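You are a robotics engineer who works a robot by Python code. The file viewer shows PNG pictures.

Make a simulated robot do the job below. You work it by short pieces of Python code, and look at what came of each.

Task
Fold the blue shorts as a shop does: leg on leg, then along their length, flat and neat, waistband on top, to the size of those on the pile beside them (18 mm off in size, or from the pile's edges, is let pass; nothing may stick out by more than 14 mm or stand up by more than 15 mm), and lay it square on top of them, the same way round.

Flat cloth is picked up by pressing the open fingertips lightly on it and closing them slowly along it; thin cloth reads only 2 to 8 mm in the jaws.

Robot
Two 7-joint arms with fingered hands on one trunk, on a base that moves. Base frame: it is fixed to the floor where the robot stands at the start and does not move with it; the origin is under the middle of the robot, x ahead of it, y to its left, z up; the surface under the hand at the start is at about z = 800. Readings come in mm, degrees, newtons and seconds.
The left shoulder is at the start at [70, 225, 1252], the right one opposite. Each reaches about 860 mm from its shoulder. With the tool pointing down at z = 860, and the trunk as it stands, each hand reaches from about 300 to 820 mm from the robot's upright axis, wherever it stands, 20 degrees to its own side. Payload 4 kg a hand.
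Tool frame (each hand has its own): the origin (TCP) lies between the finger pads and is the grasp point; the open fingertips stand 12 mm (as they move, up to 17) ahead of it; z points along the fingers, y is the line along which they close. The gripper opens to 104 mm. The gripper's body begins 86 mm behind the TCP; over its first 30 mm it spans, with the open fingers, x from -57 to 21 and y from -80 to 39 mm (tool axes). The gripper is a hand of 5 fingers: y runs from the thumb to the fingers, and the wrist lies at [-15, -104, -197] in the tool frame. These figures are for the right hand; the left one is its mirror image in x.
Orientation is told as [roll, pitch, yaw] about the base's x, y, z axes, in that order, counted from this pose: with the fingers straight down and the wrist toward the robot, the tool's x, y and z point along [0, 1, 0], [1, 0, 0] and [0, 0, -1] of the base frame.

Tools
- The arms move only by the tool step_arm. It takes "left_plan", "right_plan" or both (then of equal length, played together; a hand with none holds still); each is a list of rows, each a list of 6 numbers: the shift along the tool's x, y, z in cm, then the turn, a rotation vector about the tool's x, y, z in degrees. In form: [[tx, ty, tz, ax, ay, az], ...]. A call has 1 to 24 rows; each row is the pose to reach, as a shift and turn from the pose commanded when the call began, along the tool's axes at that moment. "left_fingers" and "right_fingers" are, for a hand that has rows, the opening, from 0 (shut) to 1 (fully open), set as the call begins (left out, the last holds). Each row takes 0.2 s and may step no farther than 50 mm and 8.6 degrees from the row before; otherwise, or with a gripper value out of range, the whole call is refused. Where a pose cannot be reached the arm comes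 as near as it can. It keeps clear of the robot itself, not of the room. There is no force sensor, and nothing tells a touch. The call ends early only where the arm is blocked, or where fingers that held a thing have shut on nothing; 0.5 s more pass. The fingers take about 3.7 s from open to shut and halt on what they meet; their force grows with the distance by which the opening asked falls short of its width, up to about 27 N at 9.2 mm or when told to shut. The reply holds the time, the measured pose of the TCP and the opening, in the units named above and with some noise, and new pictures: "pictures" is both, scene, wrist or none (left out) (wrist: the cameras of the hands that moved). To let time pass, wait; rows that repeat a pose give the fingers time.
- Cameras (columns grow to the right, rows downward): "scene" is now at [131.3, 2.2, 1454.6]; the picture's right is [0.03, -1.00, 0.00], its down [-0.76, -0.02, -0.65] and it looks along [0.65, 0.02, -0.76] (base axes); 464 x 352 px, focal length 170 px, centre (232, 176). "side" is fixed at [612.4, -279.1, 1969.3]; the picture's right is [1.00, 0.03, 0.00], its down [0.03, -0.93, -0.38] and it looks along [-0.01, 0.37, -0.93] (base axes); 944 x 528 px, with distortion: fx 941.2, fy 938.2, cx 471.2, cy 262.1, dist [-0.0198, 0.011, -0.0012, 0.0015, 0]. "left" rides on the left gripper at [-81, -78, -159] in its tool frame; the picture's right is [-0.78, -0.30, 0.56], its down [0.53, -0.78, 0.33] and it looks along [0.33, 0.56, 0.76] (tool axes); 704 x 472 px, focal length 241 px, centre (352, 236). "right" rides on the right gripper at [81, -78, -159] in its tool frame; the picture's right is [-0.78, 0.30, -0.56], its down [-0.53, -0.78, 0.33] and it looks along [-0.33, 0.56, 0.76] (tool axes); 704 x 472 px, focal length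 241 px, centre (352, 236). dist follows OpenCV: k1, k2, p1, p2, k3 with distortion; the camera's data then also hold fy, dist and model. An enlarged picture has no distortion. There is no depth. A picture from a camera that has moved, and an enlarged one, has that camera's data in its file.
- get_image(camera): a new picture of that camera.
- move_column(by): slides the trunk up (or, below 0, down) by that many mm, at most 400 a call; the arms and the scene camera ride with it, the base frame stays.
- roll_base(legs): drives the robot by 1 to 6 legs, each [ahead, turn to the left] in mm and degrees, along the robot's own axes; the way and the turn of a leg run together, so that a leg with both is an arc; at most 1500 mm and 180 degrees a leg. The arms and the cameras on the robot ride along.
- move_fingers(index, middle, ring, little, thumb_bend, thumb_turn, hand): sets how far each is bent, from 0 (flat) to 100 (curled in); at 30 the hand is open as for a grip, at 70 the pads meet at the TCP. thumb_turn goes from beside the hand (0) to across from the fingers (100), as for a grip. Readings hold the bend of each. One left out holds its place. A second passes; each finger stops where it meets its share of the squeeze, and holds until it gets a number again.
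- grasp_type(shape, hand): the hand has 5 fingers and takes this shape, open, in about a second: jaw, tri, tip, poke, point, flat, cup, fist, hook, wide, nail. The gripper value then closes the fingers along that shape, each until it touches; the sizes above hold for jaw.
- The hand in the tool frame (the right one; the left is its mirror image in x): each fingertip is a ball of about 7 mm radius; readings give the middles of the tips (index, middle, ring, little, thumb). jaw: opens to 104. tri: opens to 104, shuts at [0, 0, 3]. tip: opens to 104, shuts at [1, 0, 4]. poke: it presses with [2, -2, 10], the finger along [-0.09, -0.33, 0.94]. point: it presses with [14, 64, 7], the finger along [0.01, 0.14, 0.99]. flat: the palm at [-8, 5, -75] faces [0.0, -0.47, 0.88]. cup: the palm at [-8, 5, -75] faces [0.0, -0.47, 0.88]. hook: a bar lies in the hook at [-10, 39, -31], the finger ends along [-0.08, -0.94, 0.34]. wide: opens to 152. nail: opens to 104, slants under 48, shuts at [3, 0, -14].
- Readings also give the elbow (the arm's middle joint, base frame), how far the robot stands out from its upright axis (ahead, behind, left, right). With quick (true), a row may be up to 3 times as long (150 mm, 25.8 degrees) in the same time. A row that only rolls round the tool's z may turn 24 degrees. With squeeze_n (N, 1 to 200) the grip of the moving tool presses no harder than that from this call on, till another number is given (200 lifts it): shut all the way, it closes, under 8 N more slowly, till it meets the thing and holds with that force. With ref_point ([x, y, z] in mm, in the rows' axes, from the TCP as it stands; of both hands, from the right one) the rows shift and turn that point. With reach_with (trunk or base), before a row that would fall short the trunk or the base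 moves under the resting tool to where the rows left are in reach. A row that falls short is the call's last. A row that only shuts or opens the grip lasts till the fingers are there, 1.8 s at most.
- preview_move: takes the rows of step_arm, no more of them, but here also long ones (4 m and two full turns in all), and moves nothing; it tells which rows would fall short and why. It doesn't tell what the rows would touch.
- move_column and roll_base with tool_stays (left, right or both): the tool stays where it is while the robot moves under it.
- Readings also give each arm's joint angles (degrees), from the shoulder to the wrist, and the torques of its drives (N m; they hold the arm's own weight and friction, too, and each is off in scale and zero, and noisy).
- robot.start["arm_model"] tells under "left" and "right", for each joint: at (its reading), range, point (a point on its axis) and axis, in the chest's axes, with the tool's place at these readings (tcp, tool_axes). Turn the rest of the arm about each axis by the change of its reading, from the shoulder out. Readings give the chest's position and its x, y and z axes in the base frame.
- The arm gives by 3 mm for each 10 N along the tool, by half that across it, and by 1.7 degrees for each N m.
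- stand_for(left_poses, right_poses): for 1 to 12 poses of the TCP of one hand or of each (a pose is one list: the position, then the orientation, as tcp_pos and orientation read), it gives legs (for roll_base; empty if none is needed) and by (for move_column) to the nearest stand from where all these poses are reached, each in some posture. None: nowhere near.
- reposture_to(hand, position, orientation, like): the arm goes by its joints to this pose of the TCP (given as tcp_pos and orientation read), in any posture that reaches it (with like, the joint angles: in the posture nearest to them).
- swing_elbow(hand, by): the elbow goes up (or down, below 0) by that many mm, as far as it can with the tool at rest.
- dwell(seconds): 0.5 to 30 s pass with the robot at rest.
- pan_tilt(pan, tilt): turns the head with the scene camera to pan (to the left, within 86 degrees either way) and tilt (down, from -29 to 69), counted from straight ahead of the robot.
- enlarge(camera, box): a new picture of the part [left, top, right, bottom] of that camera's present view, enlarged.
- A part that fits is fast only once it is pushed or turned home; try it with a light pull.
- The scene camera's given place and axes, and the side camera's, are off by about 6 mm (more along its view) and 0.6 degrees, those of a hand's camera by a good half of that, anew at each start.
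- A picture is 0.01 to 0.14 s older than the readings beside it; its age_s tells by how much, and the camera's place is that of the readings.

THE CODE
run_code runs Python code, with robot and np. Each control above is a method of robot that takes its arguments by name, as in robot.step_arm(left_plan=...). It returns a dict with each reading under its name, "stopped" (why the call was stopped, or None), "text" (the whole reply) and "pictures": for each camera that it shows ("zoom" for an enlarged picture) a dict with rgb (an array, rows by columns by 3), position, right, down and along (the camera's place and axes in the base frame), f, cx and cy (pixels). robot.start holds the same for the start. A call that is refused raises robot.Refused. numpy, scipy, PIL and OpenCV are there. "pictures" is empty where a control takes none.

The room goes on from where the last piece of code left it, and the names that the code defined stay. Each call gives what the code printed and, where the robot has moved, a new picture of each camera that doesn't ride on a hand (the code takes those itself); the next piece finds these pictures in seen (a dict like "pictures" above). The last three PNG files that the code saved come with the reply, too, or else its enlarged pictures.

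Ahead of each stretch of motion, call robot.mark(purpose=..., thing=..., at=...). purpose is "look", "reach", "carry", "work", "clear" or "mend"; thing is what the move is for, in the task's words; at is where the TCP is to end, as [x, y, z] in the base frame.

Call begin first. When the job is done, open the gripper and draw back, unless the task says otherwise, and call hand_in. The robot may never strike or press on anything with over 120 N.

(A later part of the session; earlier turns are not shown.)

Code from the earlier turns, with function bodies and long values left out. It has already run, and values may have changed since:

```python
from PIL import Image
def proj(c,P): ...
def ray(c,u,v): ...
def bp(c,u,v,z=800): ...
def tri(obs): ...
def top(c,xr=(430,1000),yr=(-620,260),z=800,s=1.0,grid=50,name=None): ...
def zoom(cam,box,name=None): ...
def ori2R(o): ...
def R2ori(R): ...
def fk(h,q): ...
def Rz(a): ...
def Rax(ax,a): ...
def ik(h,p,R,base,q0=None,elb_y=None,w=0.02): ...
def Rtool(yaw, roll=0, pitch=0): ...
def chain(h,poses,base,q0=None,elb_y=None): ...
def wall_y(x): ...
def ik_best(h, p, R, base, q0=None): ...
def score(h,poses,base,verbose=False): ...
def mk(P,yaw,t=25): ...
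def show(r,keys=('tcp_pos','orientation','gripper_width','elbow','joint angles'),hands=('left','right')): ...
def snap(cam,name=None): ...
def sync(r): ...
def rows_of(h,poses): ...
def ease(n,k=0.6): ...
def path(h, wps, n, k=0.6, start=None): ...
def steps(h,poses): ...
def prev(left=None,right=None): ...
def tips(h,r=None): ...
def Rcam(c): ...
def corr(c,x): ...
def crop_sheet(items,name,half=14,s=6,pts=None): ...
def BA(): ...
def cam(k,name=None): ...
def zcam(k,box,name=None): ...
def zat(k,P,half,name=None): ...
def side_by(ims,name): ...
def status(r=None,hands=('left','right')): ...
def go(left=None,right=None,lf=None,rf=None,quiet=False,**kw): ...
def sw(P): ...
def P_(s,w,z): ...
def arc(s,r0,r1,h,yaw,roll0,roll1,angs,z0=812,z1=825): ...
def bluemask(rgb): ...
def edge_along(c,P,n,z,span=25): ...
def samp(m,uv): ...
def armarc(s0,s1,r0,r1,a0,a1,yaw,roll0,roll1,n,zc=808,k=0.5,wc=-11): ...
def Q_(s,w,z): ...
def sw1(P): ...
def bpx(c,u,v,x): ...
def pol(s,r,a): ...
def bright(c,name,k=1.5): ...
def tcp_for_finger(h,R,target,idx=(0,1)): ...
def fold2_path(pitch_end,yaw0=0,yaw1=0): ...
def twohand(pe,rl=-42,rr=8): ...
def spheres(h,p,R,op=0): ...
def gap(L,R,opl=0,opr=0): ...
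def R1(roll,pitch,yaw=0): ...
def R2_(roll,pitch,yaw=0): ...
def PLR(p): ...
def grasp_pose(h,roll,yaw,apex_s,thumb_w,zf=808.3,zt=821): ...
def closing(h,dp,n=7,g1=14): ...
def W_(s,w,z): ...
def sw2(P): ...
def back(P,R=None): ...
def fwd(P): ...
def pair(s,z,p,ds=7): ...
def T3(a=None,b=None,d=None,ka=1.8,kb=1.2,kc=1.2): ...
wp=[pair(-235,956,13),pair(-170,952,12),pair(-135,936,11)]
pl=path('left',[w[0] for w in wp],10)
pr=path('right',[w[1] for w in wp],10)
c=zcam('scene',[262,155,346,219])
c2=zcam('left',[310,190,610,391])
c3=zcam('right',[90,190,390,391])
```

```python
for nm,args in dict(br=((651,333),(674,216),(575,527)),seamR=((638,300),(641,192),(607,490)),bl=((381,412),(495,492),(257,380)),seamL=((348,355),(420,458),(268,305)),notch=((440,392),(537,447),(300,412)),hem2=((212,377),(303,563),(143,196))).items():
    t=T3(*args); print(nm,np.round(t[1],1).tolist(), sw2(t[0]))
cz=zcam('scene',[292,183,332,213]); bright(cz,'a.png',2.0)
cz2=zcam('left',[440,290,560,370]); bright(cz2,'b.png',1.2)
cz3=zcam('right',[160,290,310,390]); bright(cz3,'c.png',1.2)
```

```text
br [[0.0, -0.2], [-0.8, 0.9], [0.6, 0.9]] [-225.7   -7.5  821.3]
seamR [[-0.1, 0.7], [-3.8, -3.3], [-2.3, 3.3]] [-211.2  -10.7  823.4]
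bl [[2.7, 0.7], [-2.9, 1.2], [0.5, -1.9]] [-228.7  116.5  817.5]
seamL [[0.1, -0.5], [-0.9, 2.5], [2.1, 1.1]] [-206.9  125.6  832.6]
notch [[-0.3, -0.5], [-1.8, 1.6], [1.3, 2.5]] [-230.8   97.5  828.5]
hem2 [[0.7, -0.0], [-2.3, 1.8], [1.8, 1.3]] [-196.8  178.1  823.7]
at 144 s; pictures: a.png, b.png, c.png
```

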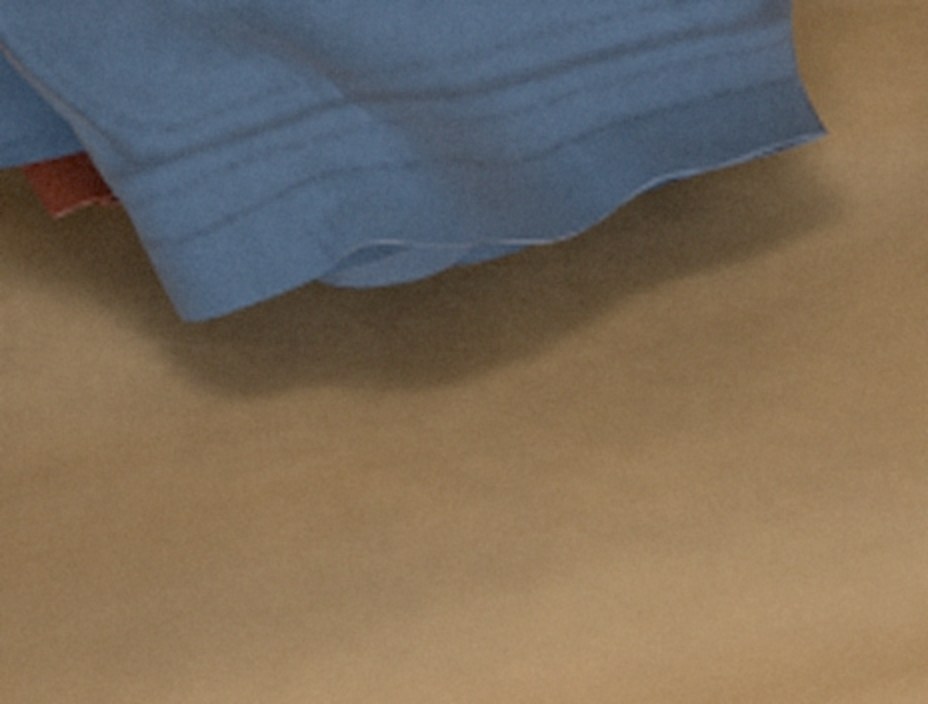

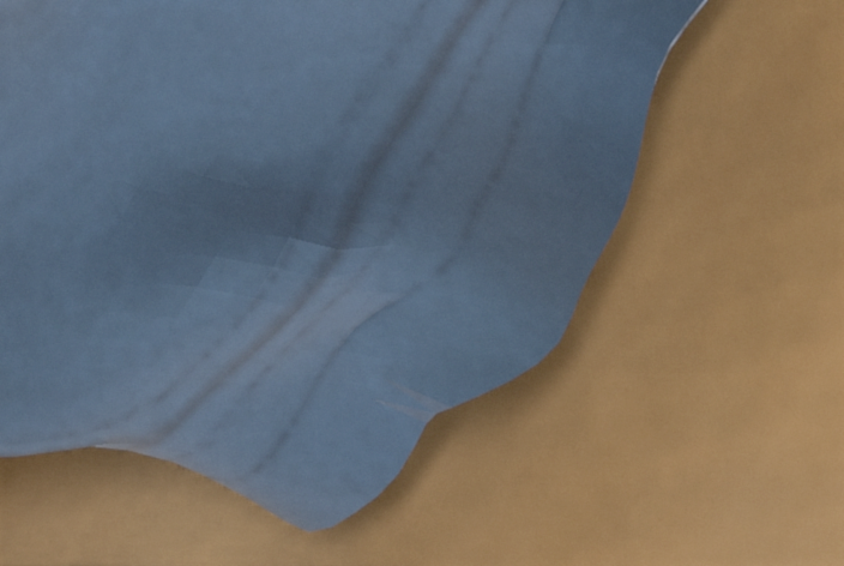

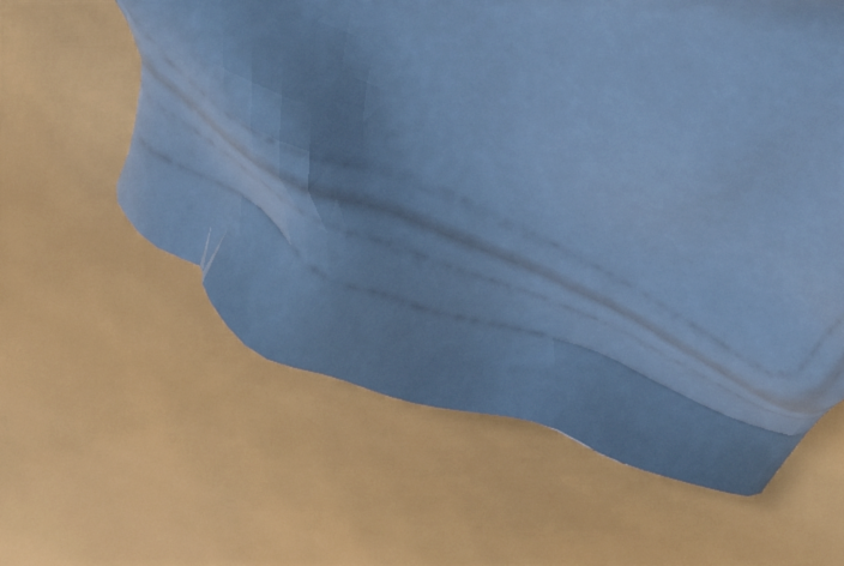

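```python
wp=[pair(-110,922,10.5),pair(-85,900,10)]
pl=path('left',[w[0] for w in wp],6); pr=path('right',[w[1] for w in wp],6)
robot.mark(purpose='carry',thing='blue shorts',at=[float(v) for v in pr[-1][0]])
r=go(pl,pr)
c=zcam('scene',[262,150,346,214]); bright(c,'a.png',1.8)
c2=zcam('left',[330,220,650,435]); bright(c2,'b.png',1.2)
c3=zcam('right',[50,230,370,445]); bright(c3,'c.png',1.2)
```

```text
left tcp [811.4, -302.2, 901.1] err [-0.3 -1.   0.1] [-0.1  0.2 -0.2] w 0.3 elbow [654.0, 111.0, 1111.0] q [79.6, -3.4, -91.2, 60.5, 51.0, -50.0, 72.0]
right tcp [812.1, -421.4, 899.9] err [-0.2  1.  -0.1] [0.4 0.2 0.3] w 0.0 elbow [450.0, -423.0, 1029.0] q [57.4, 30.1, -30.3, 62.1, 53.7, -82.0, -10.0]
at 145 s; pictures: scene, side, a.png, b.png, c.png
```

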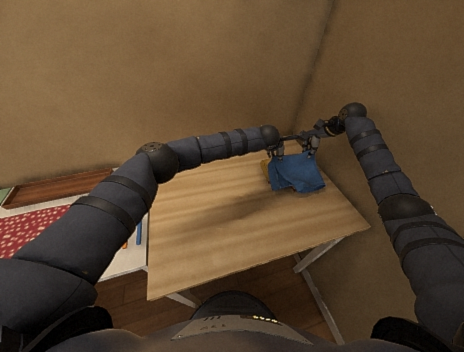

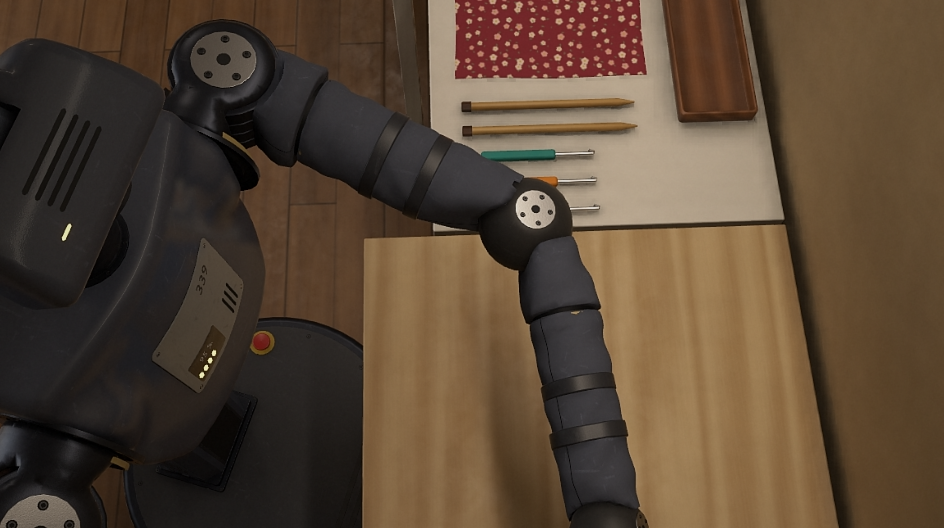

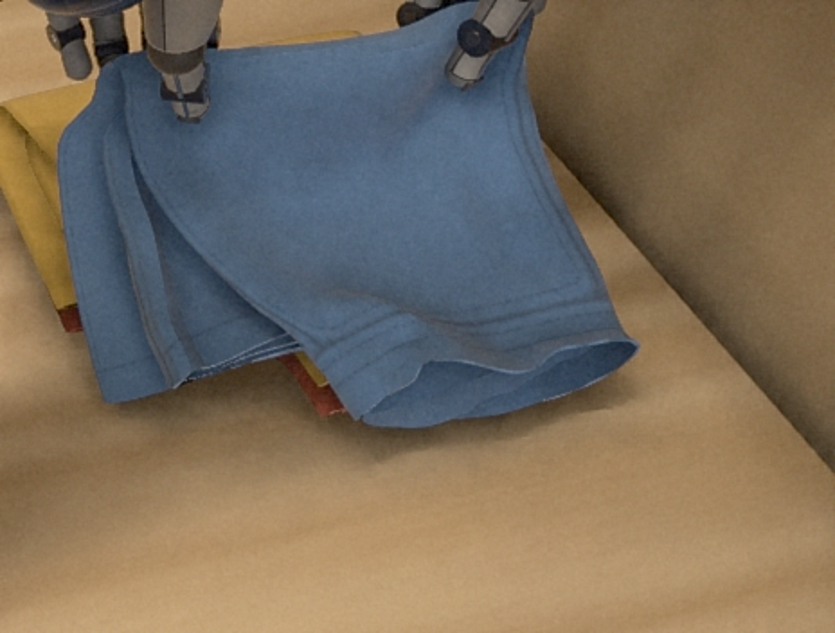

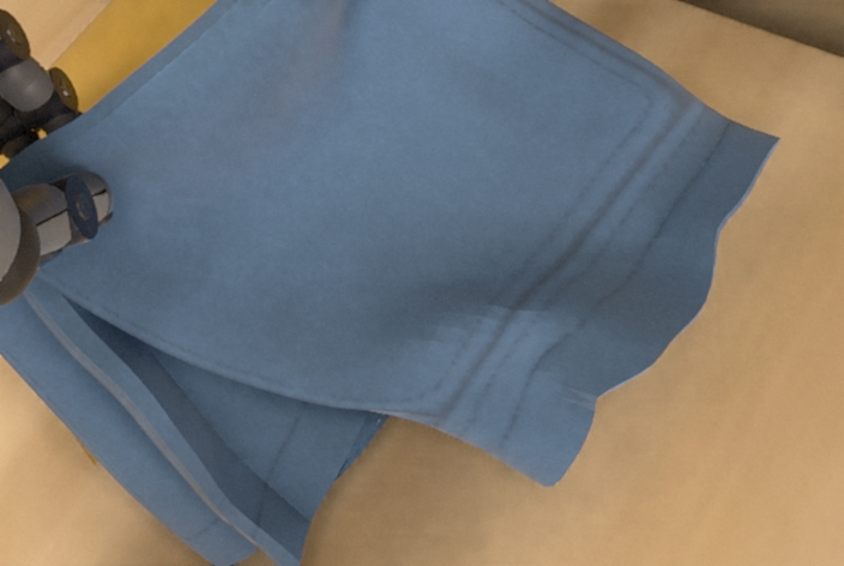

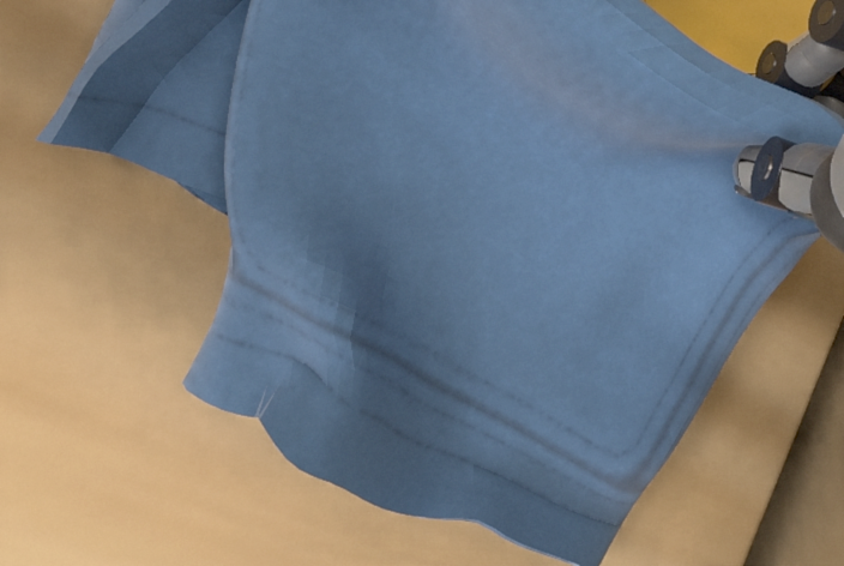

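```python
cz=zcam('scene',[288,172,330,204]); 
ims=[zcam('scene',[288,172,330,204])['rgb'].astype(float) for _ in range(6)]
m=np.mean(ims,0); im=np.clip((m/255.)**0.7*380,0,255).astype(np.uint8); Image.fromarray(im).resize((im.shape[1]*3,im.shape[0]*3),Image.BICUBIC).save('a.png')
for nm,args in dict(br=((638,345),(779,138),(602,566)),bl=((360,418),(556,486),(184,385)),notch=((424,363),(597,398),(260,417)),seamL=((316,365),(440,428),(232,278)),hem2=((174,387),(300,566),(38,141))).items():
    t=T3(*args); print(nm,np.round(t[1],1).tolist(), sw2(t[0]))
```

```text
br [[0.8, 0.0], [-3.4, -1.0], [-1.7, 1.2]] [-214.6   -3.7  833.9]
bl [[1.5, -0.2], [-3.8, 2.5], [1.5, 0.3]] [-213.7  122.7  830.9]
notch [[-2.0, -0.4], [-0.4, -0.3], [0.5, 4.9]] [-208.   100.7  852.3]
seamL [[0.2, -0.2], [-0.7, 1.5], [1.2, 0.1]] [-187.4  130.   835.5]
hem2 [[2.1, -0.5], [-6.5, 8.2], [8.5, 2.6]] [-179.   186.9  831.3]
at 145 s; pictures: a.png
```

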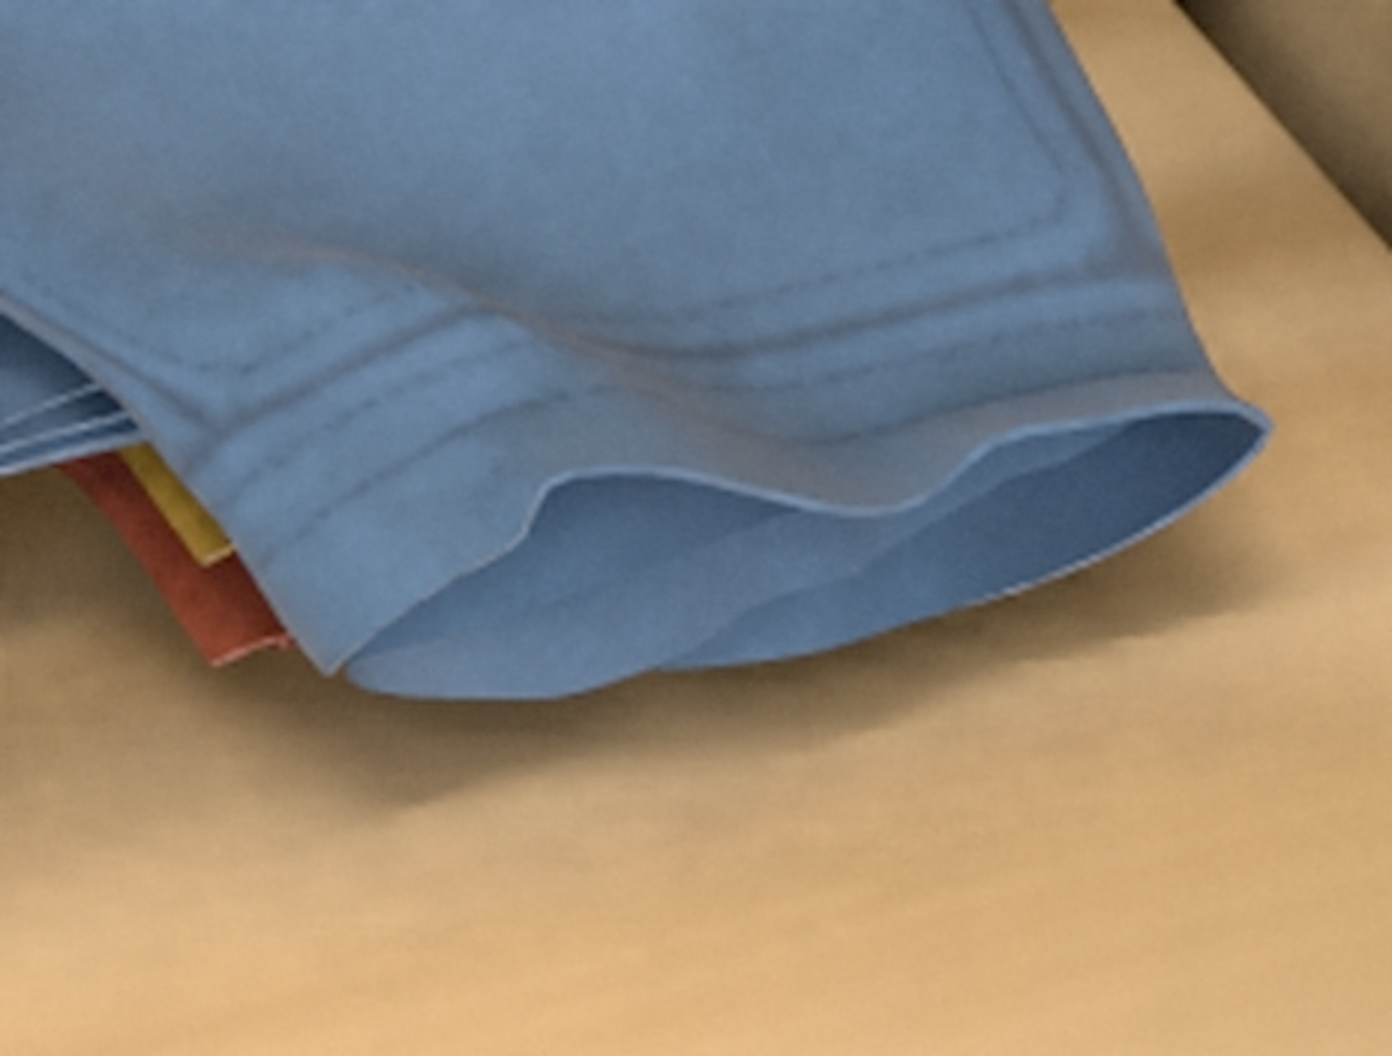

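```python
wp=[pair(-52,872,9),pair(-28,853,8)]
pl=path('left',[w[0] for w in wp],7); pr=path('right',[w[1] for w in wp],7)
robot.mark(purpose='carry',thing='blue shorts',at=[float(v) for v in pr[-1][0]])
r=go(pl,pr)
c=zcam('scene',[256,143,340,207]); bright(c,'a.png',1.8)
c2=cam('left'); bright(c2,'b.png',1.5)
c3=cam('right'); bright(c3,'c.png',1.5)
```

```text
left tcp [866.3, -299.1, 855.5] err [-2.3 -1.5  1.5] [-0.1  0.  -0.2] w 0.3 elbow [635.0, 81.0, 1087.0] q [74.9, -9.2, -90.3, 39.9, 54.8, -39.4, 57.8]
right tcp [868.6, -417.4, 854.6] err [-0.6  1.4  1.6] [0.4 0.4 0.3] w 0.0 elbow [498.0, -380.0, 1051.0] q [64.4, 19.9, -31.8, 36.8, 51.6, -69.5, -20.7]
at 147 s; pictures: scene, side, a.png, b.png, c.png
```

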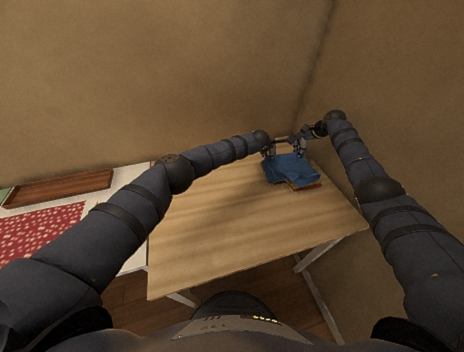

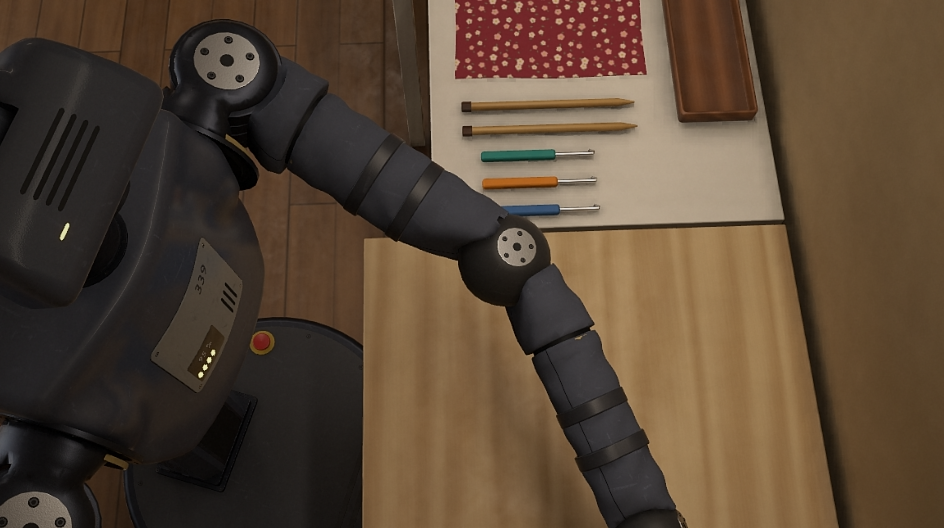

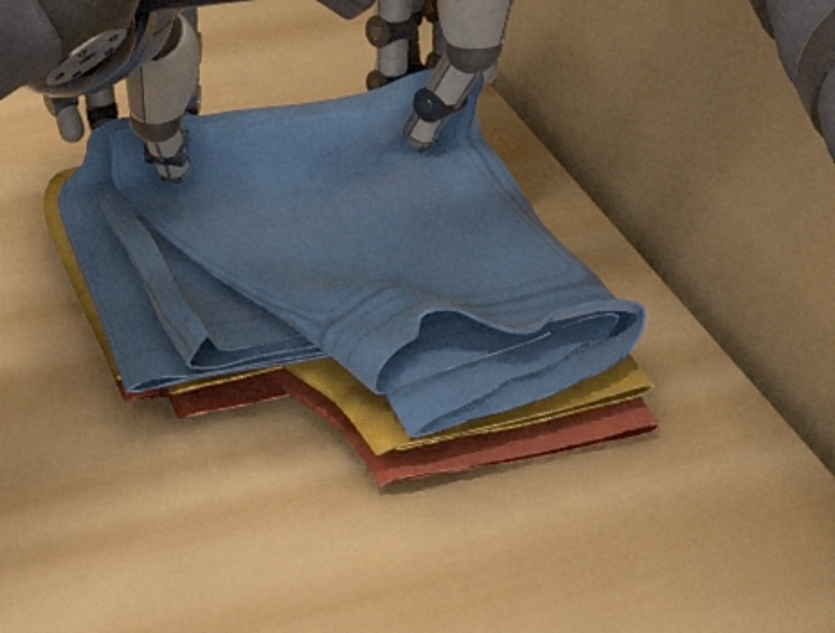

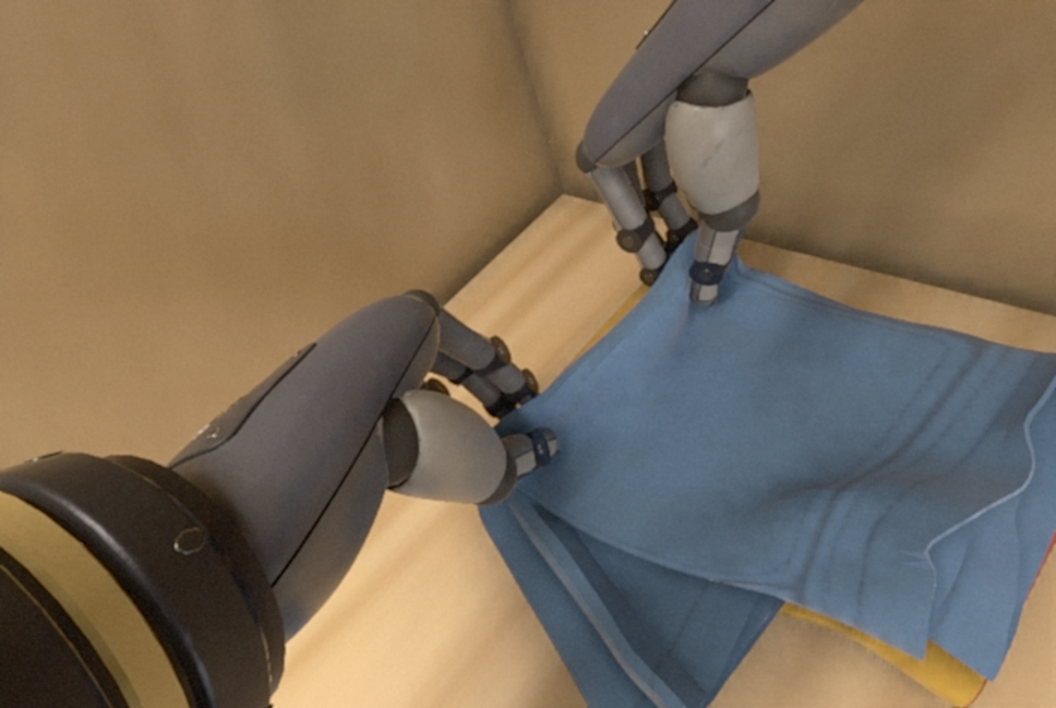

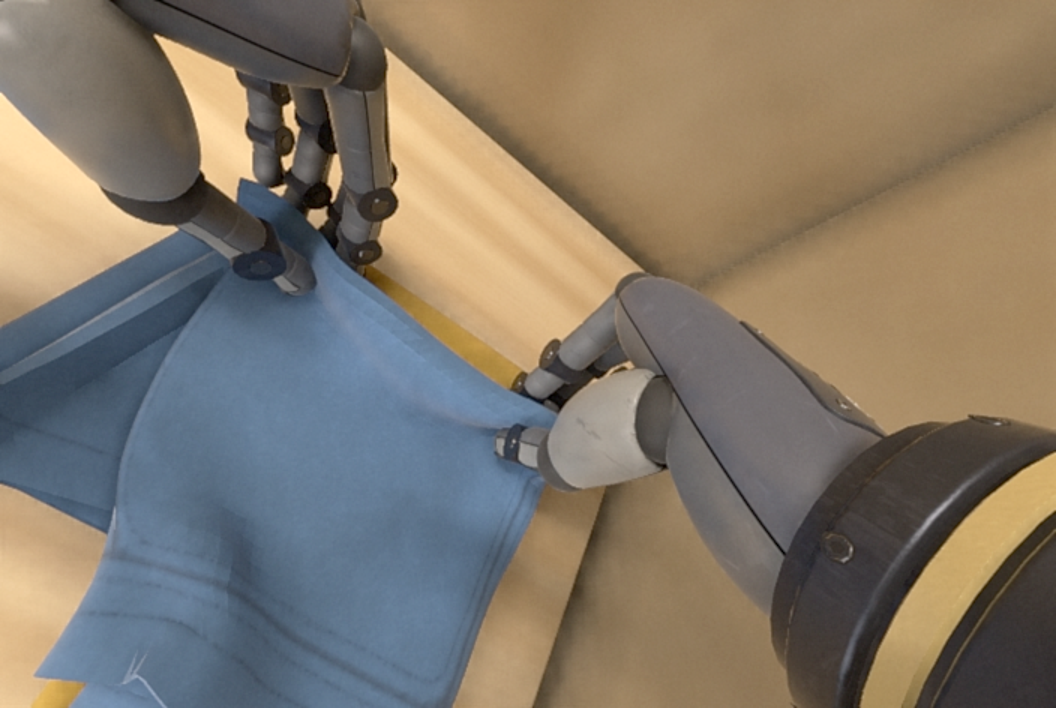

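```python
K=dict(ka=1.8,kb=1.5,kc=1.5)
for nm,args in dict(A_l=((379,391),(923,659),(36,675)),D_l=((410,437),(994,680),None),notch=((424,313),(927,552),(138,675)),yel_l=((378,453),(975,706),None),seamL=((328,352),(790,592),(106,548))).items():
    t=T3(*args,**K); print(nm,np.round(t[1],1).tolist(), sw2(t[0]))
def B(c,u,v,z,k=1): return np.round(sw2(bp(c,u/k,v/k,z)),1)
print('blue br',[B(c,644,312,z,1.8) for z in (835,840,845,850)])
print('yel br',[B(c,653,387,z,1.8) for z in (815,820)])
print('red br',[B(c,658,427,z,1.8) for z in (803,806)], 'red bl',B(c,382,486,804,1.8))
print('blue hem',[B(c,130,389,z,1.8) for z in (815,820,825)],'red hem',B(c,128,400,806,1.8),B(c,180,417,803,1.8))
ims=[zcam('scene',[284,168,326,200])['rgb'].astype(float) for _ in range(6)]
m=np.mean(ims,0); im=np.clip((m/255.)**0.7*380,0,255).astype(np.uint8); Image.fromarray(im).resize((im.shape[1]*3,im.shape[0]*3),Image.BICUBIC).save('a.png')
status()
```

```text
A_l [[-2.0, -0.9], [0.7, 2.7], [3.1, 3.3]] [-173.   124.2  844.7]
D_l [[1.0, -0.1], [-1.5, 0.6]] [-190.4  113.1  830.5]
notch [[-1.9, 0.2], [-1.0, -1.6], [-1.0, 4.2]] [-156.9  101.2  867.1]
yel_l [[3.7, -0.3], [-6.0, 1.8]] [-190.7  123.7  824.1]
seamL [[-5.2, -2.9], [3.6, 5.4], [6.7, 5.5]] [-142.7  132.6  840.3]
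blue br [array([-160.7,  -15.6,  835. ]), array([-164. ,  -11.1,  840. ]), array([-167.3,   -6.6,  845. ]), array([-170.6,   -2.1,  850. ])]
yel br [array([-186.2,  -11.3,  815. ]), array([-189.2,   -7. ,  820. ])]
red br [array([-199. ,  -10.2,  803. ]), array([-200.7,   -7.7,  806. ])] red bl [-194.2  120.9  804. ]
blue hem [array([-123.9,  206.3,  815. ]), array([-127.4,  208.8,  820. ]), array([-130.8,  211.2,  825. ])] red hem [-123.   205.4  806. ] [-136.1  186.1  803. ]
left tips [[873.1, -309.6, 853.6], [877.1, -295.4, 848.8], [877.7, -275.6, 848.7], [885.9, -260.0, 855.6], [856.7, -298.2, 852.0]] bend [66.0, 68.0, 72.0, 72.0, 69.0, 100.0] tq [19.1, 1.14, 2.74, -0.37, -0.84, -0.18, -0.19]
right tips [[872.6, -410.5, 849.6], [874.6, -427.5, 847.8], [873.7, -444.5, 851.2], [877.0, -459.3, 862.3], [854.6, -419.0, 852.6]] bend [67.0, 70.0, 71.0, 72.0, 70.0, 100.0] tq [17.2, 3.38, 0.41, 3.32, -1.13, 1.16, -0.11]
at 147 s; pictures: a.png
```

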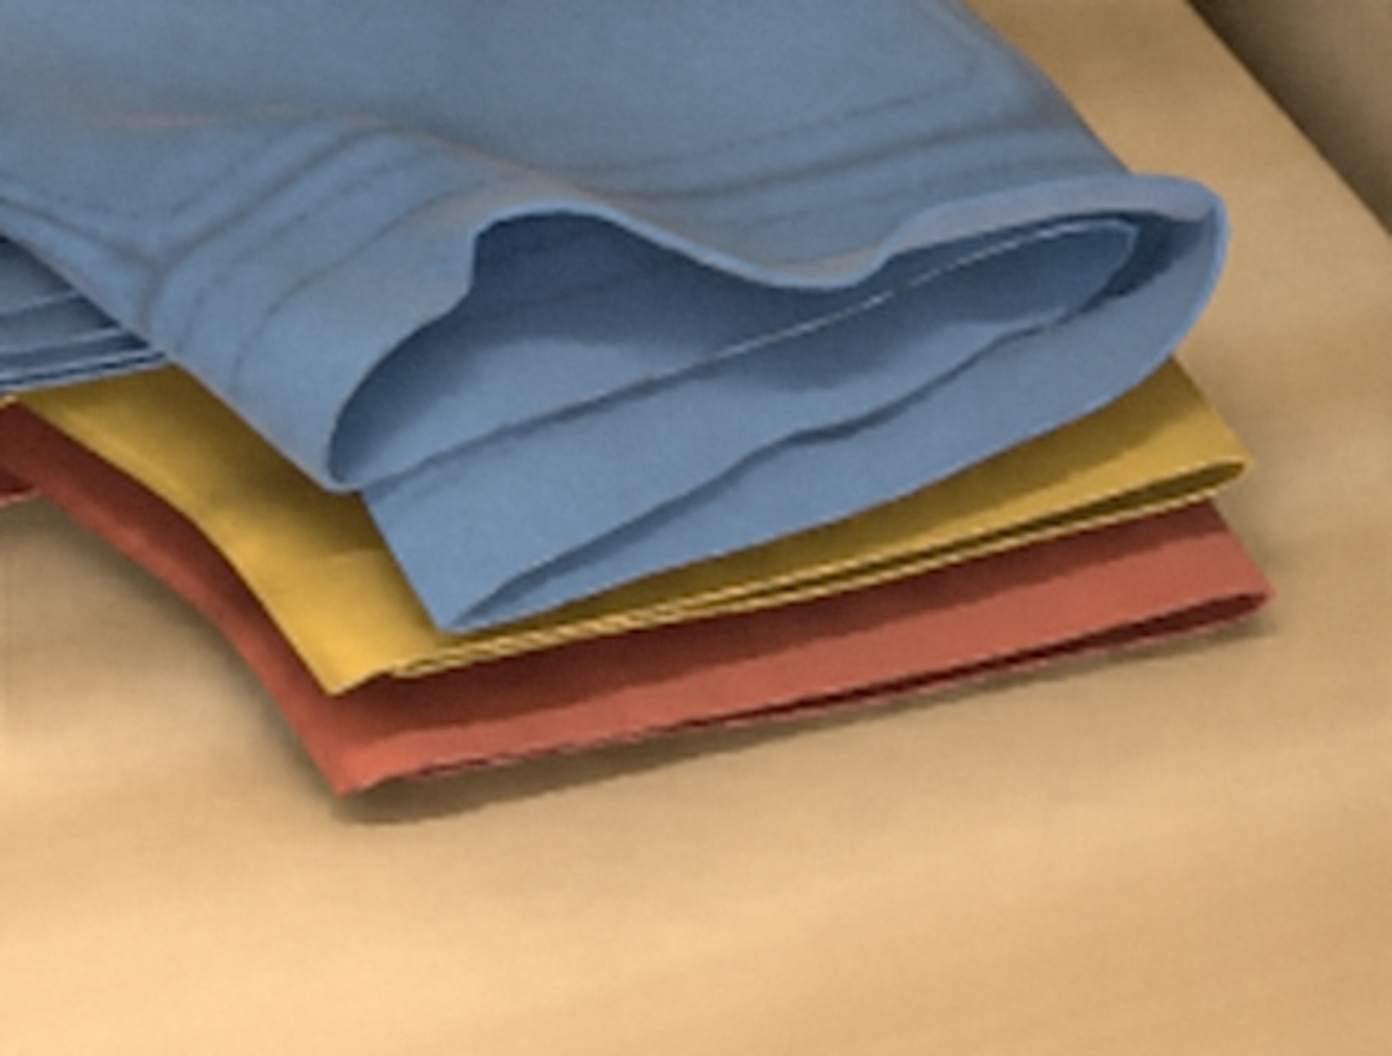

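```python
wp=[pair(-10,856,1),pair(14,862,-6),pair(14,905,-8)]
h0=pair(-28,853,8)
pl=[h0[0]]*3+path('left',[w[0] for w in wp],12); pr=[h0[1]]*3+path('right',[w[1] for w in wp],12)
prev(pl,pr)
print([gap(a,b,0.35,0.35) for a,b in zip(pl,pr)][::2])
```

```text
L steps (np.float64(11.6), np.float64(2.4))
R steps (np.float64(11.6), np.float64(2.4))
every row is in reach
left fingertips at the last pose, as now bent (base frame): [[918.0, -307.0, 906.0], [922.0, -291.0, 902.0], [923.0, -272.0, 902.0], [929.0, -256.0, 912.0], [902.0, -295.0, 901.0]]
right fingertips at the last pose, as now bent (base frame): [[915.0, -409.0, 901.0], [918.0, -426.0, 900.0], [916.0, -444.0, 903.0], [917.0, -459.0, 915.0], [898.0, -418.0, 899.0]]
[(25, 19, 19), (25, 19, 19), (25, 19, 19), (25, 19, 19), (25, 19, 19), (25, 19, 19), (25, 19, 19), (25, 19, 19)]
at 147 s; pictures: scene, side
```

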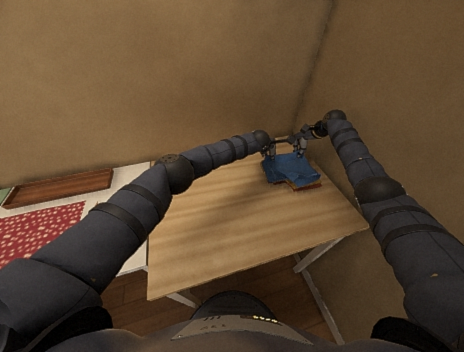

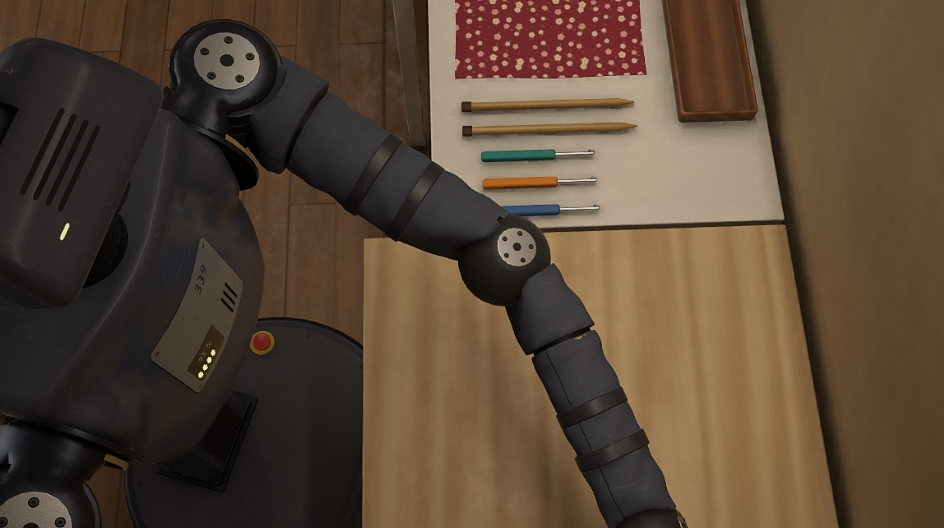

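```python
print('far corner',bp(c2,563/1.5,196/1.5,800), bp(c2,440/1.5,300/1.5,800))
pl=pl[2:]; pr=pr[2:]
robot.mark(purpose='clear',thing='blue shorts',at=[float(v) for v in pr[-1][0]])
r=go(pl,pr,lf=0.33,rf=0.33)
c=zcam('scene',[256,143,340,207]); bright(c,'a.png',1.8)
c2=cam('left'); bright(c2,'b.png',1.5)
c3=cam('right'); bright(c3,'c.png',1.5)
```

```text
far corner [1074.1 -500.6  800. ] [1077.1 -326.3  800. ]
left tcp [910.3, -295.0, 906.5] err [-0.2 -0.   0.5] [ 0.  -0.1 -0.1] w 34.7 elbow [644.0, 90.0, 1103.0] q [78.1, -7.4, -92.0, 44.5, 35.4, -38.5, 68.3]
right tcp [911.3, -416.3, 904.9] err [ 0.2 -0.1 -0.1] [-0.1  0.   0.1] w 35.3 elbow [486.0, -389.0, 1038.0] q [61.4, 21.9, -26.9, 46.4, 53.2, -60.0, -21.4]
at 151 s; pictures: scene, side, a.png, b.png, c.png
```

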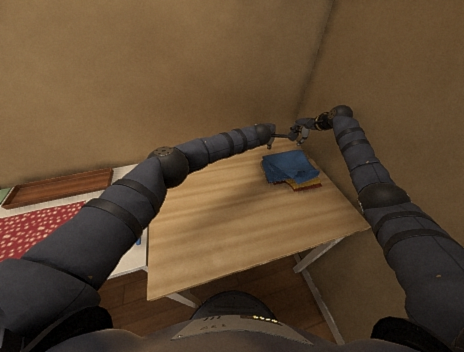

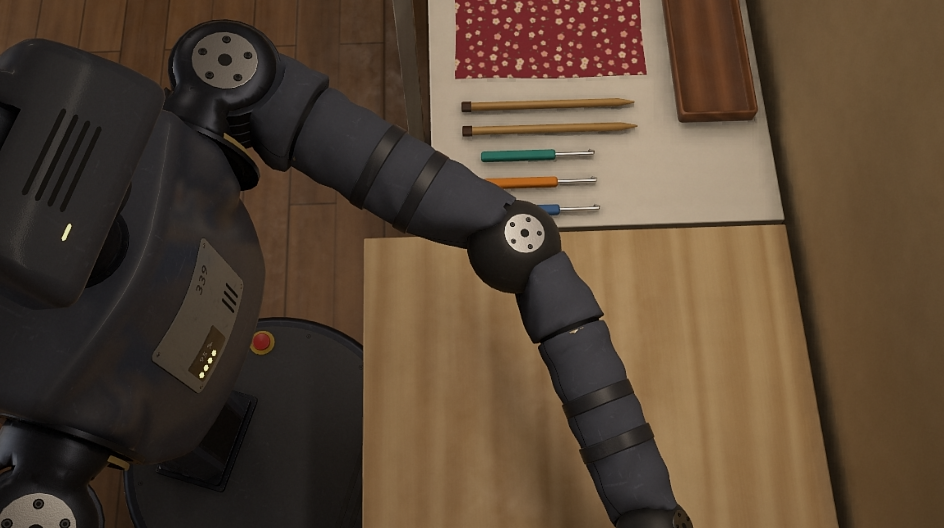

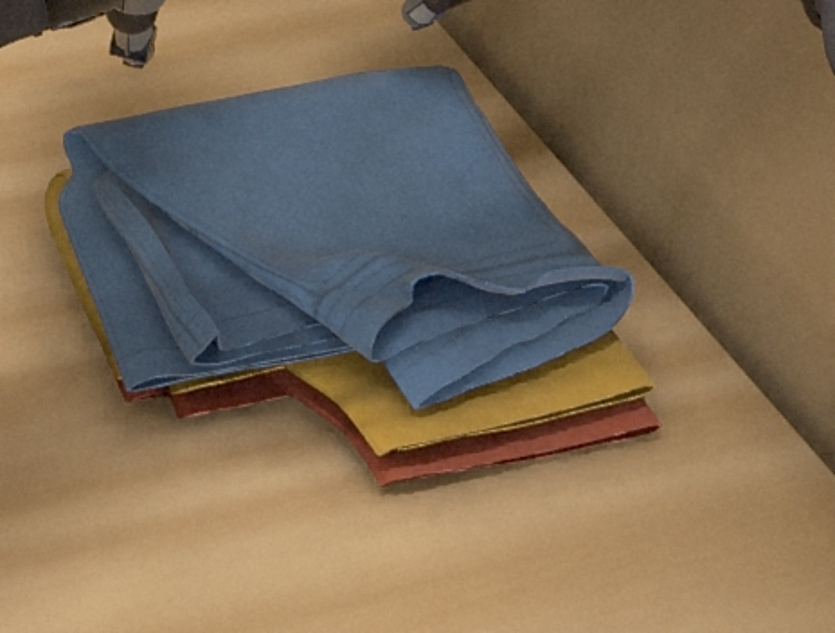

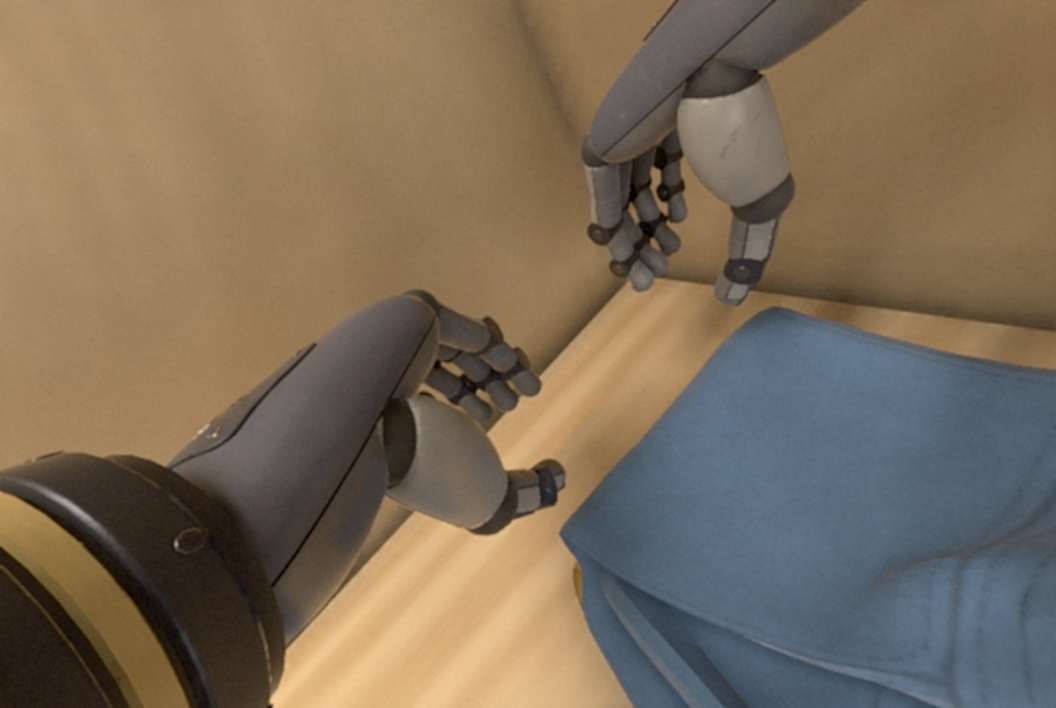

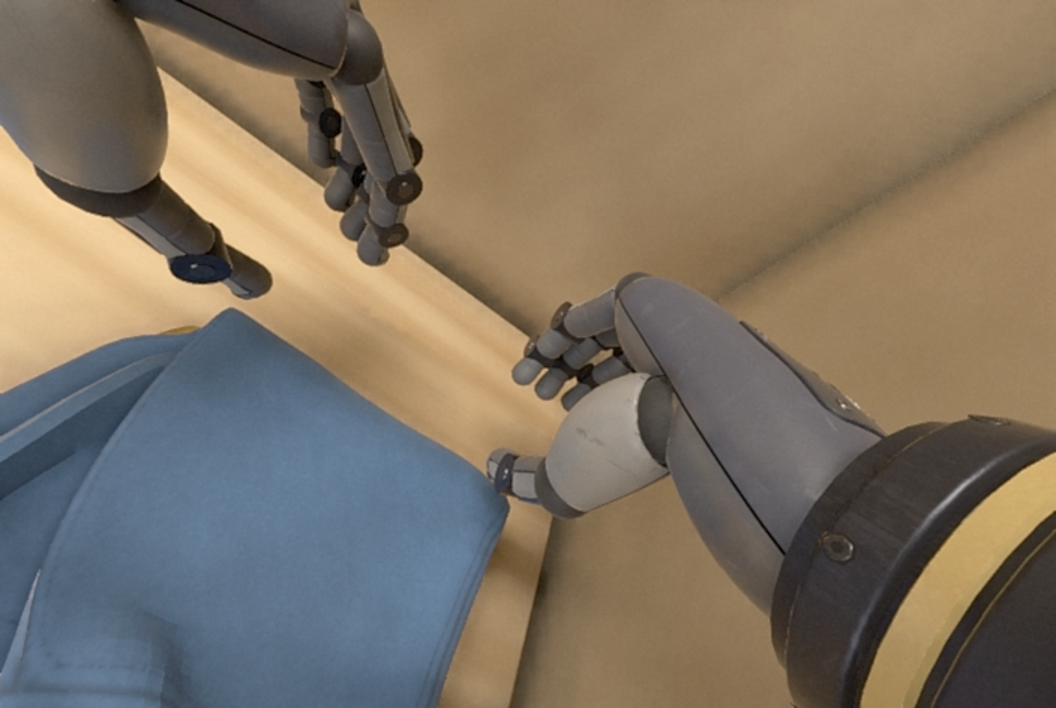

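```python
for nm,args in dict(farL=((68,131),(561,533),(232,308)),farR=((452,68),(778,308),(507,503)),ridge0=((100,177),(603,575),(192,350)),seamL=((316,318),(935,697),(10,690))).items():
    t=T3(*args,**K); print(nm,np.round(t[1],1).tolist(), sw2(t[0]))
print('blue br',[B(c,632,283,z,1.8) for z in (840,850,860)])
print('D_l',[B(c,415,408,z,1.8) for z in (828,832,836)])
print('A_l',[B(c,372,360,z,1.8) for z in (840,845,850)])
print('notch',[B(c,416,278,z,1.8) for z in (860,867,875)])
z2=zcam('left',[340,300,560,447]); bright(z2,'b.png',1.4)
z3=zcam('right',[0,170,220,317]); bright(z3,'c.png',1.4)
ims=[zcam('scene',[256,150,300,183+1])['rgb'].astype(float) for _ in range(6)]
m=np.mean(ims,0); im=np.clip((m/255.)**0.7*380,0,255).astype(np.uint8); Image.fromarray(im).resize((im.shape[1]*2,im.shape[0]*2),Image.BICUBIC).save('a.png')
```

```text
farL [[-0.3, -0.2], [-1.0, -0.6], [-0.6, 1.5]] [ 14.  181.6 838.6]
farR [[-1.1, -0.5], [-4.1, -0.0], [-0.0, 5.0]] [-12.1  -2.3 855.2]
ridge0 [[-1.5, 0.1], [-1.8, -4.4], [-4.2, 3.3]] [-16.1 178.6 834.9]
seamL [[-3.0, -0.9], [7.4, 2.4], [3.2, -1.2]] [-126.7  128.7  841.2]
blue br [array([-147.5,  -15.6,  840. ]), array([-154.3,   -6.4,  850. ]), array([-161.2,    2.7,  860. ])]
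D_l [array([-175.4,  102.8,  828. ]), array([-177.8,  105.5,  832. ]), array([-180.3,  108.2,  836. ])]
A_l [array([-155.,  115.,  840.]), array([-158.3,  118.4,  845. ]), array([-161.7,  121.7,  850. ])]
notch [array([-133.3,   88.1,  860. ]), array([-138.4,   93.4,  867. ]), array([-144.3,   99.4,  875. ])]
at 151 s; pictures: b.png, c.png, a.png
```

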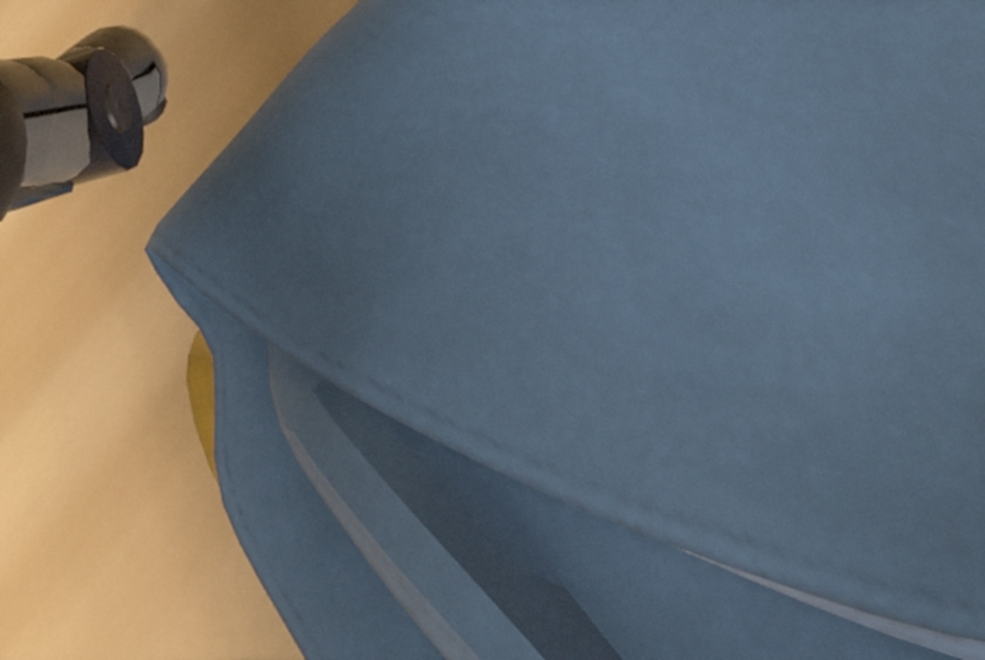

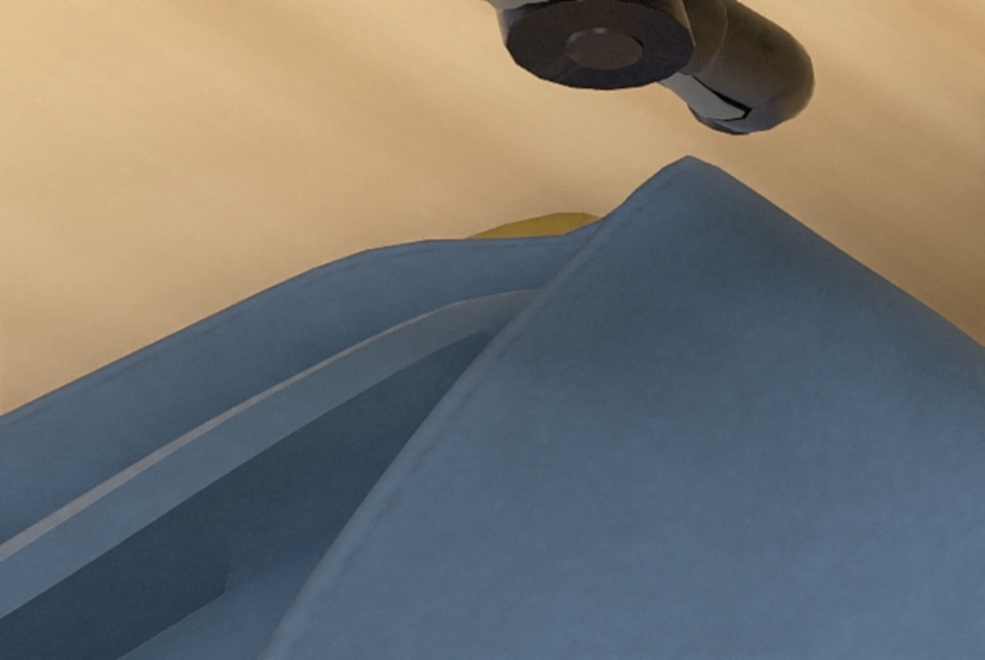

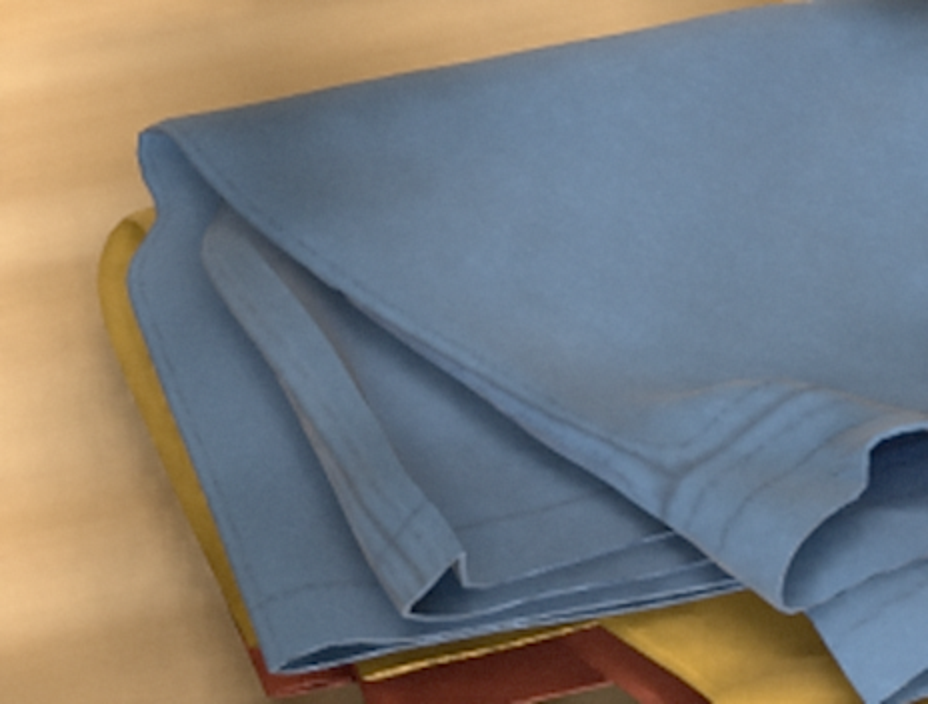

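```python
wp=[pair(-40,918,-4),pair(-105,918,0)]
pl=path('left',[w[0] for w in wp],7); pr=path('right',[w[1] for w in wp],7)
robot.mark(purpose='reach',thing='blue shorts',at=[float(v) for v in pr[-1][0]])
r=go(pl,pr)
def avg(k,box,n=5):
    cs=[zcam(k,box) for _ in range(n)]; c_=cs[0]; c_['rgb']=np.mean([x['rgb'].astype(float) for x in cs],0).astype(np.uint8); return c_
def br2(c,name,k=1.5,g=360):
    im=np.clip((c['rgb']/255.)**0.7*g,0,255).astype(np.uint8); Image.fromarray(im).resize((int(im.shape[1]*k),int(im.shape[0]*k)),Image.BICUBIC).save(name)
c=avg('scene',[256,143,340,207]); br2(c,'a.png',2.5)
c2=cam('left'); bright(c2,'b.png',1.5)
c3=cam('right'); bright(c3,'c.png',1.5)
```

```text
left tcp [791.1, -302.6, 919.2] err [-0.6 -0.1  0.2] [-0.1 -0.1  0.3] w 34.7 elbow [655.0, 118.0, 1104.0] q [78.0, -2.1, -90.1, 71.7, 33.3, -58.1, 81.5]
right tcp [791.6, -424.0, 918.0] err [-0.7 -0.3  0. ] [0.2 0.  0.3] w 35.3 elbow [400.0, -448.0, 1007.0] q [48.1, 37.3, -25.2, 78.4, 56.6, -76.1, -6.7]
at 153 s; pictures: scene, side, a.png, b.png, c.png
```

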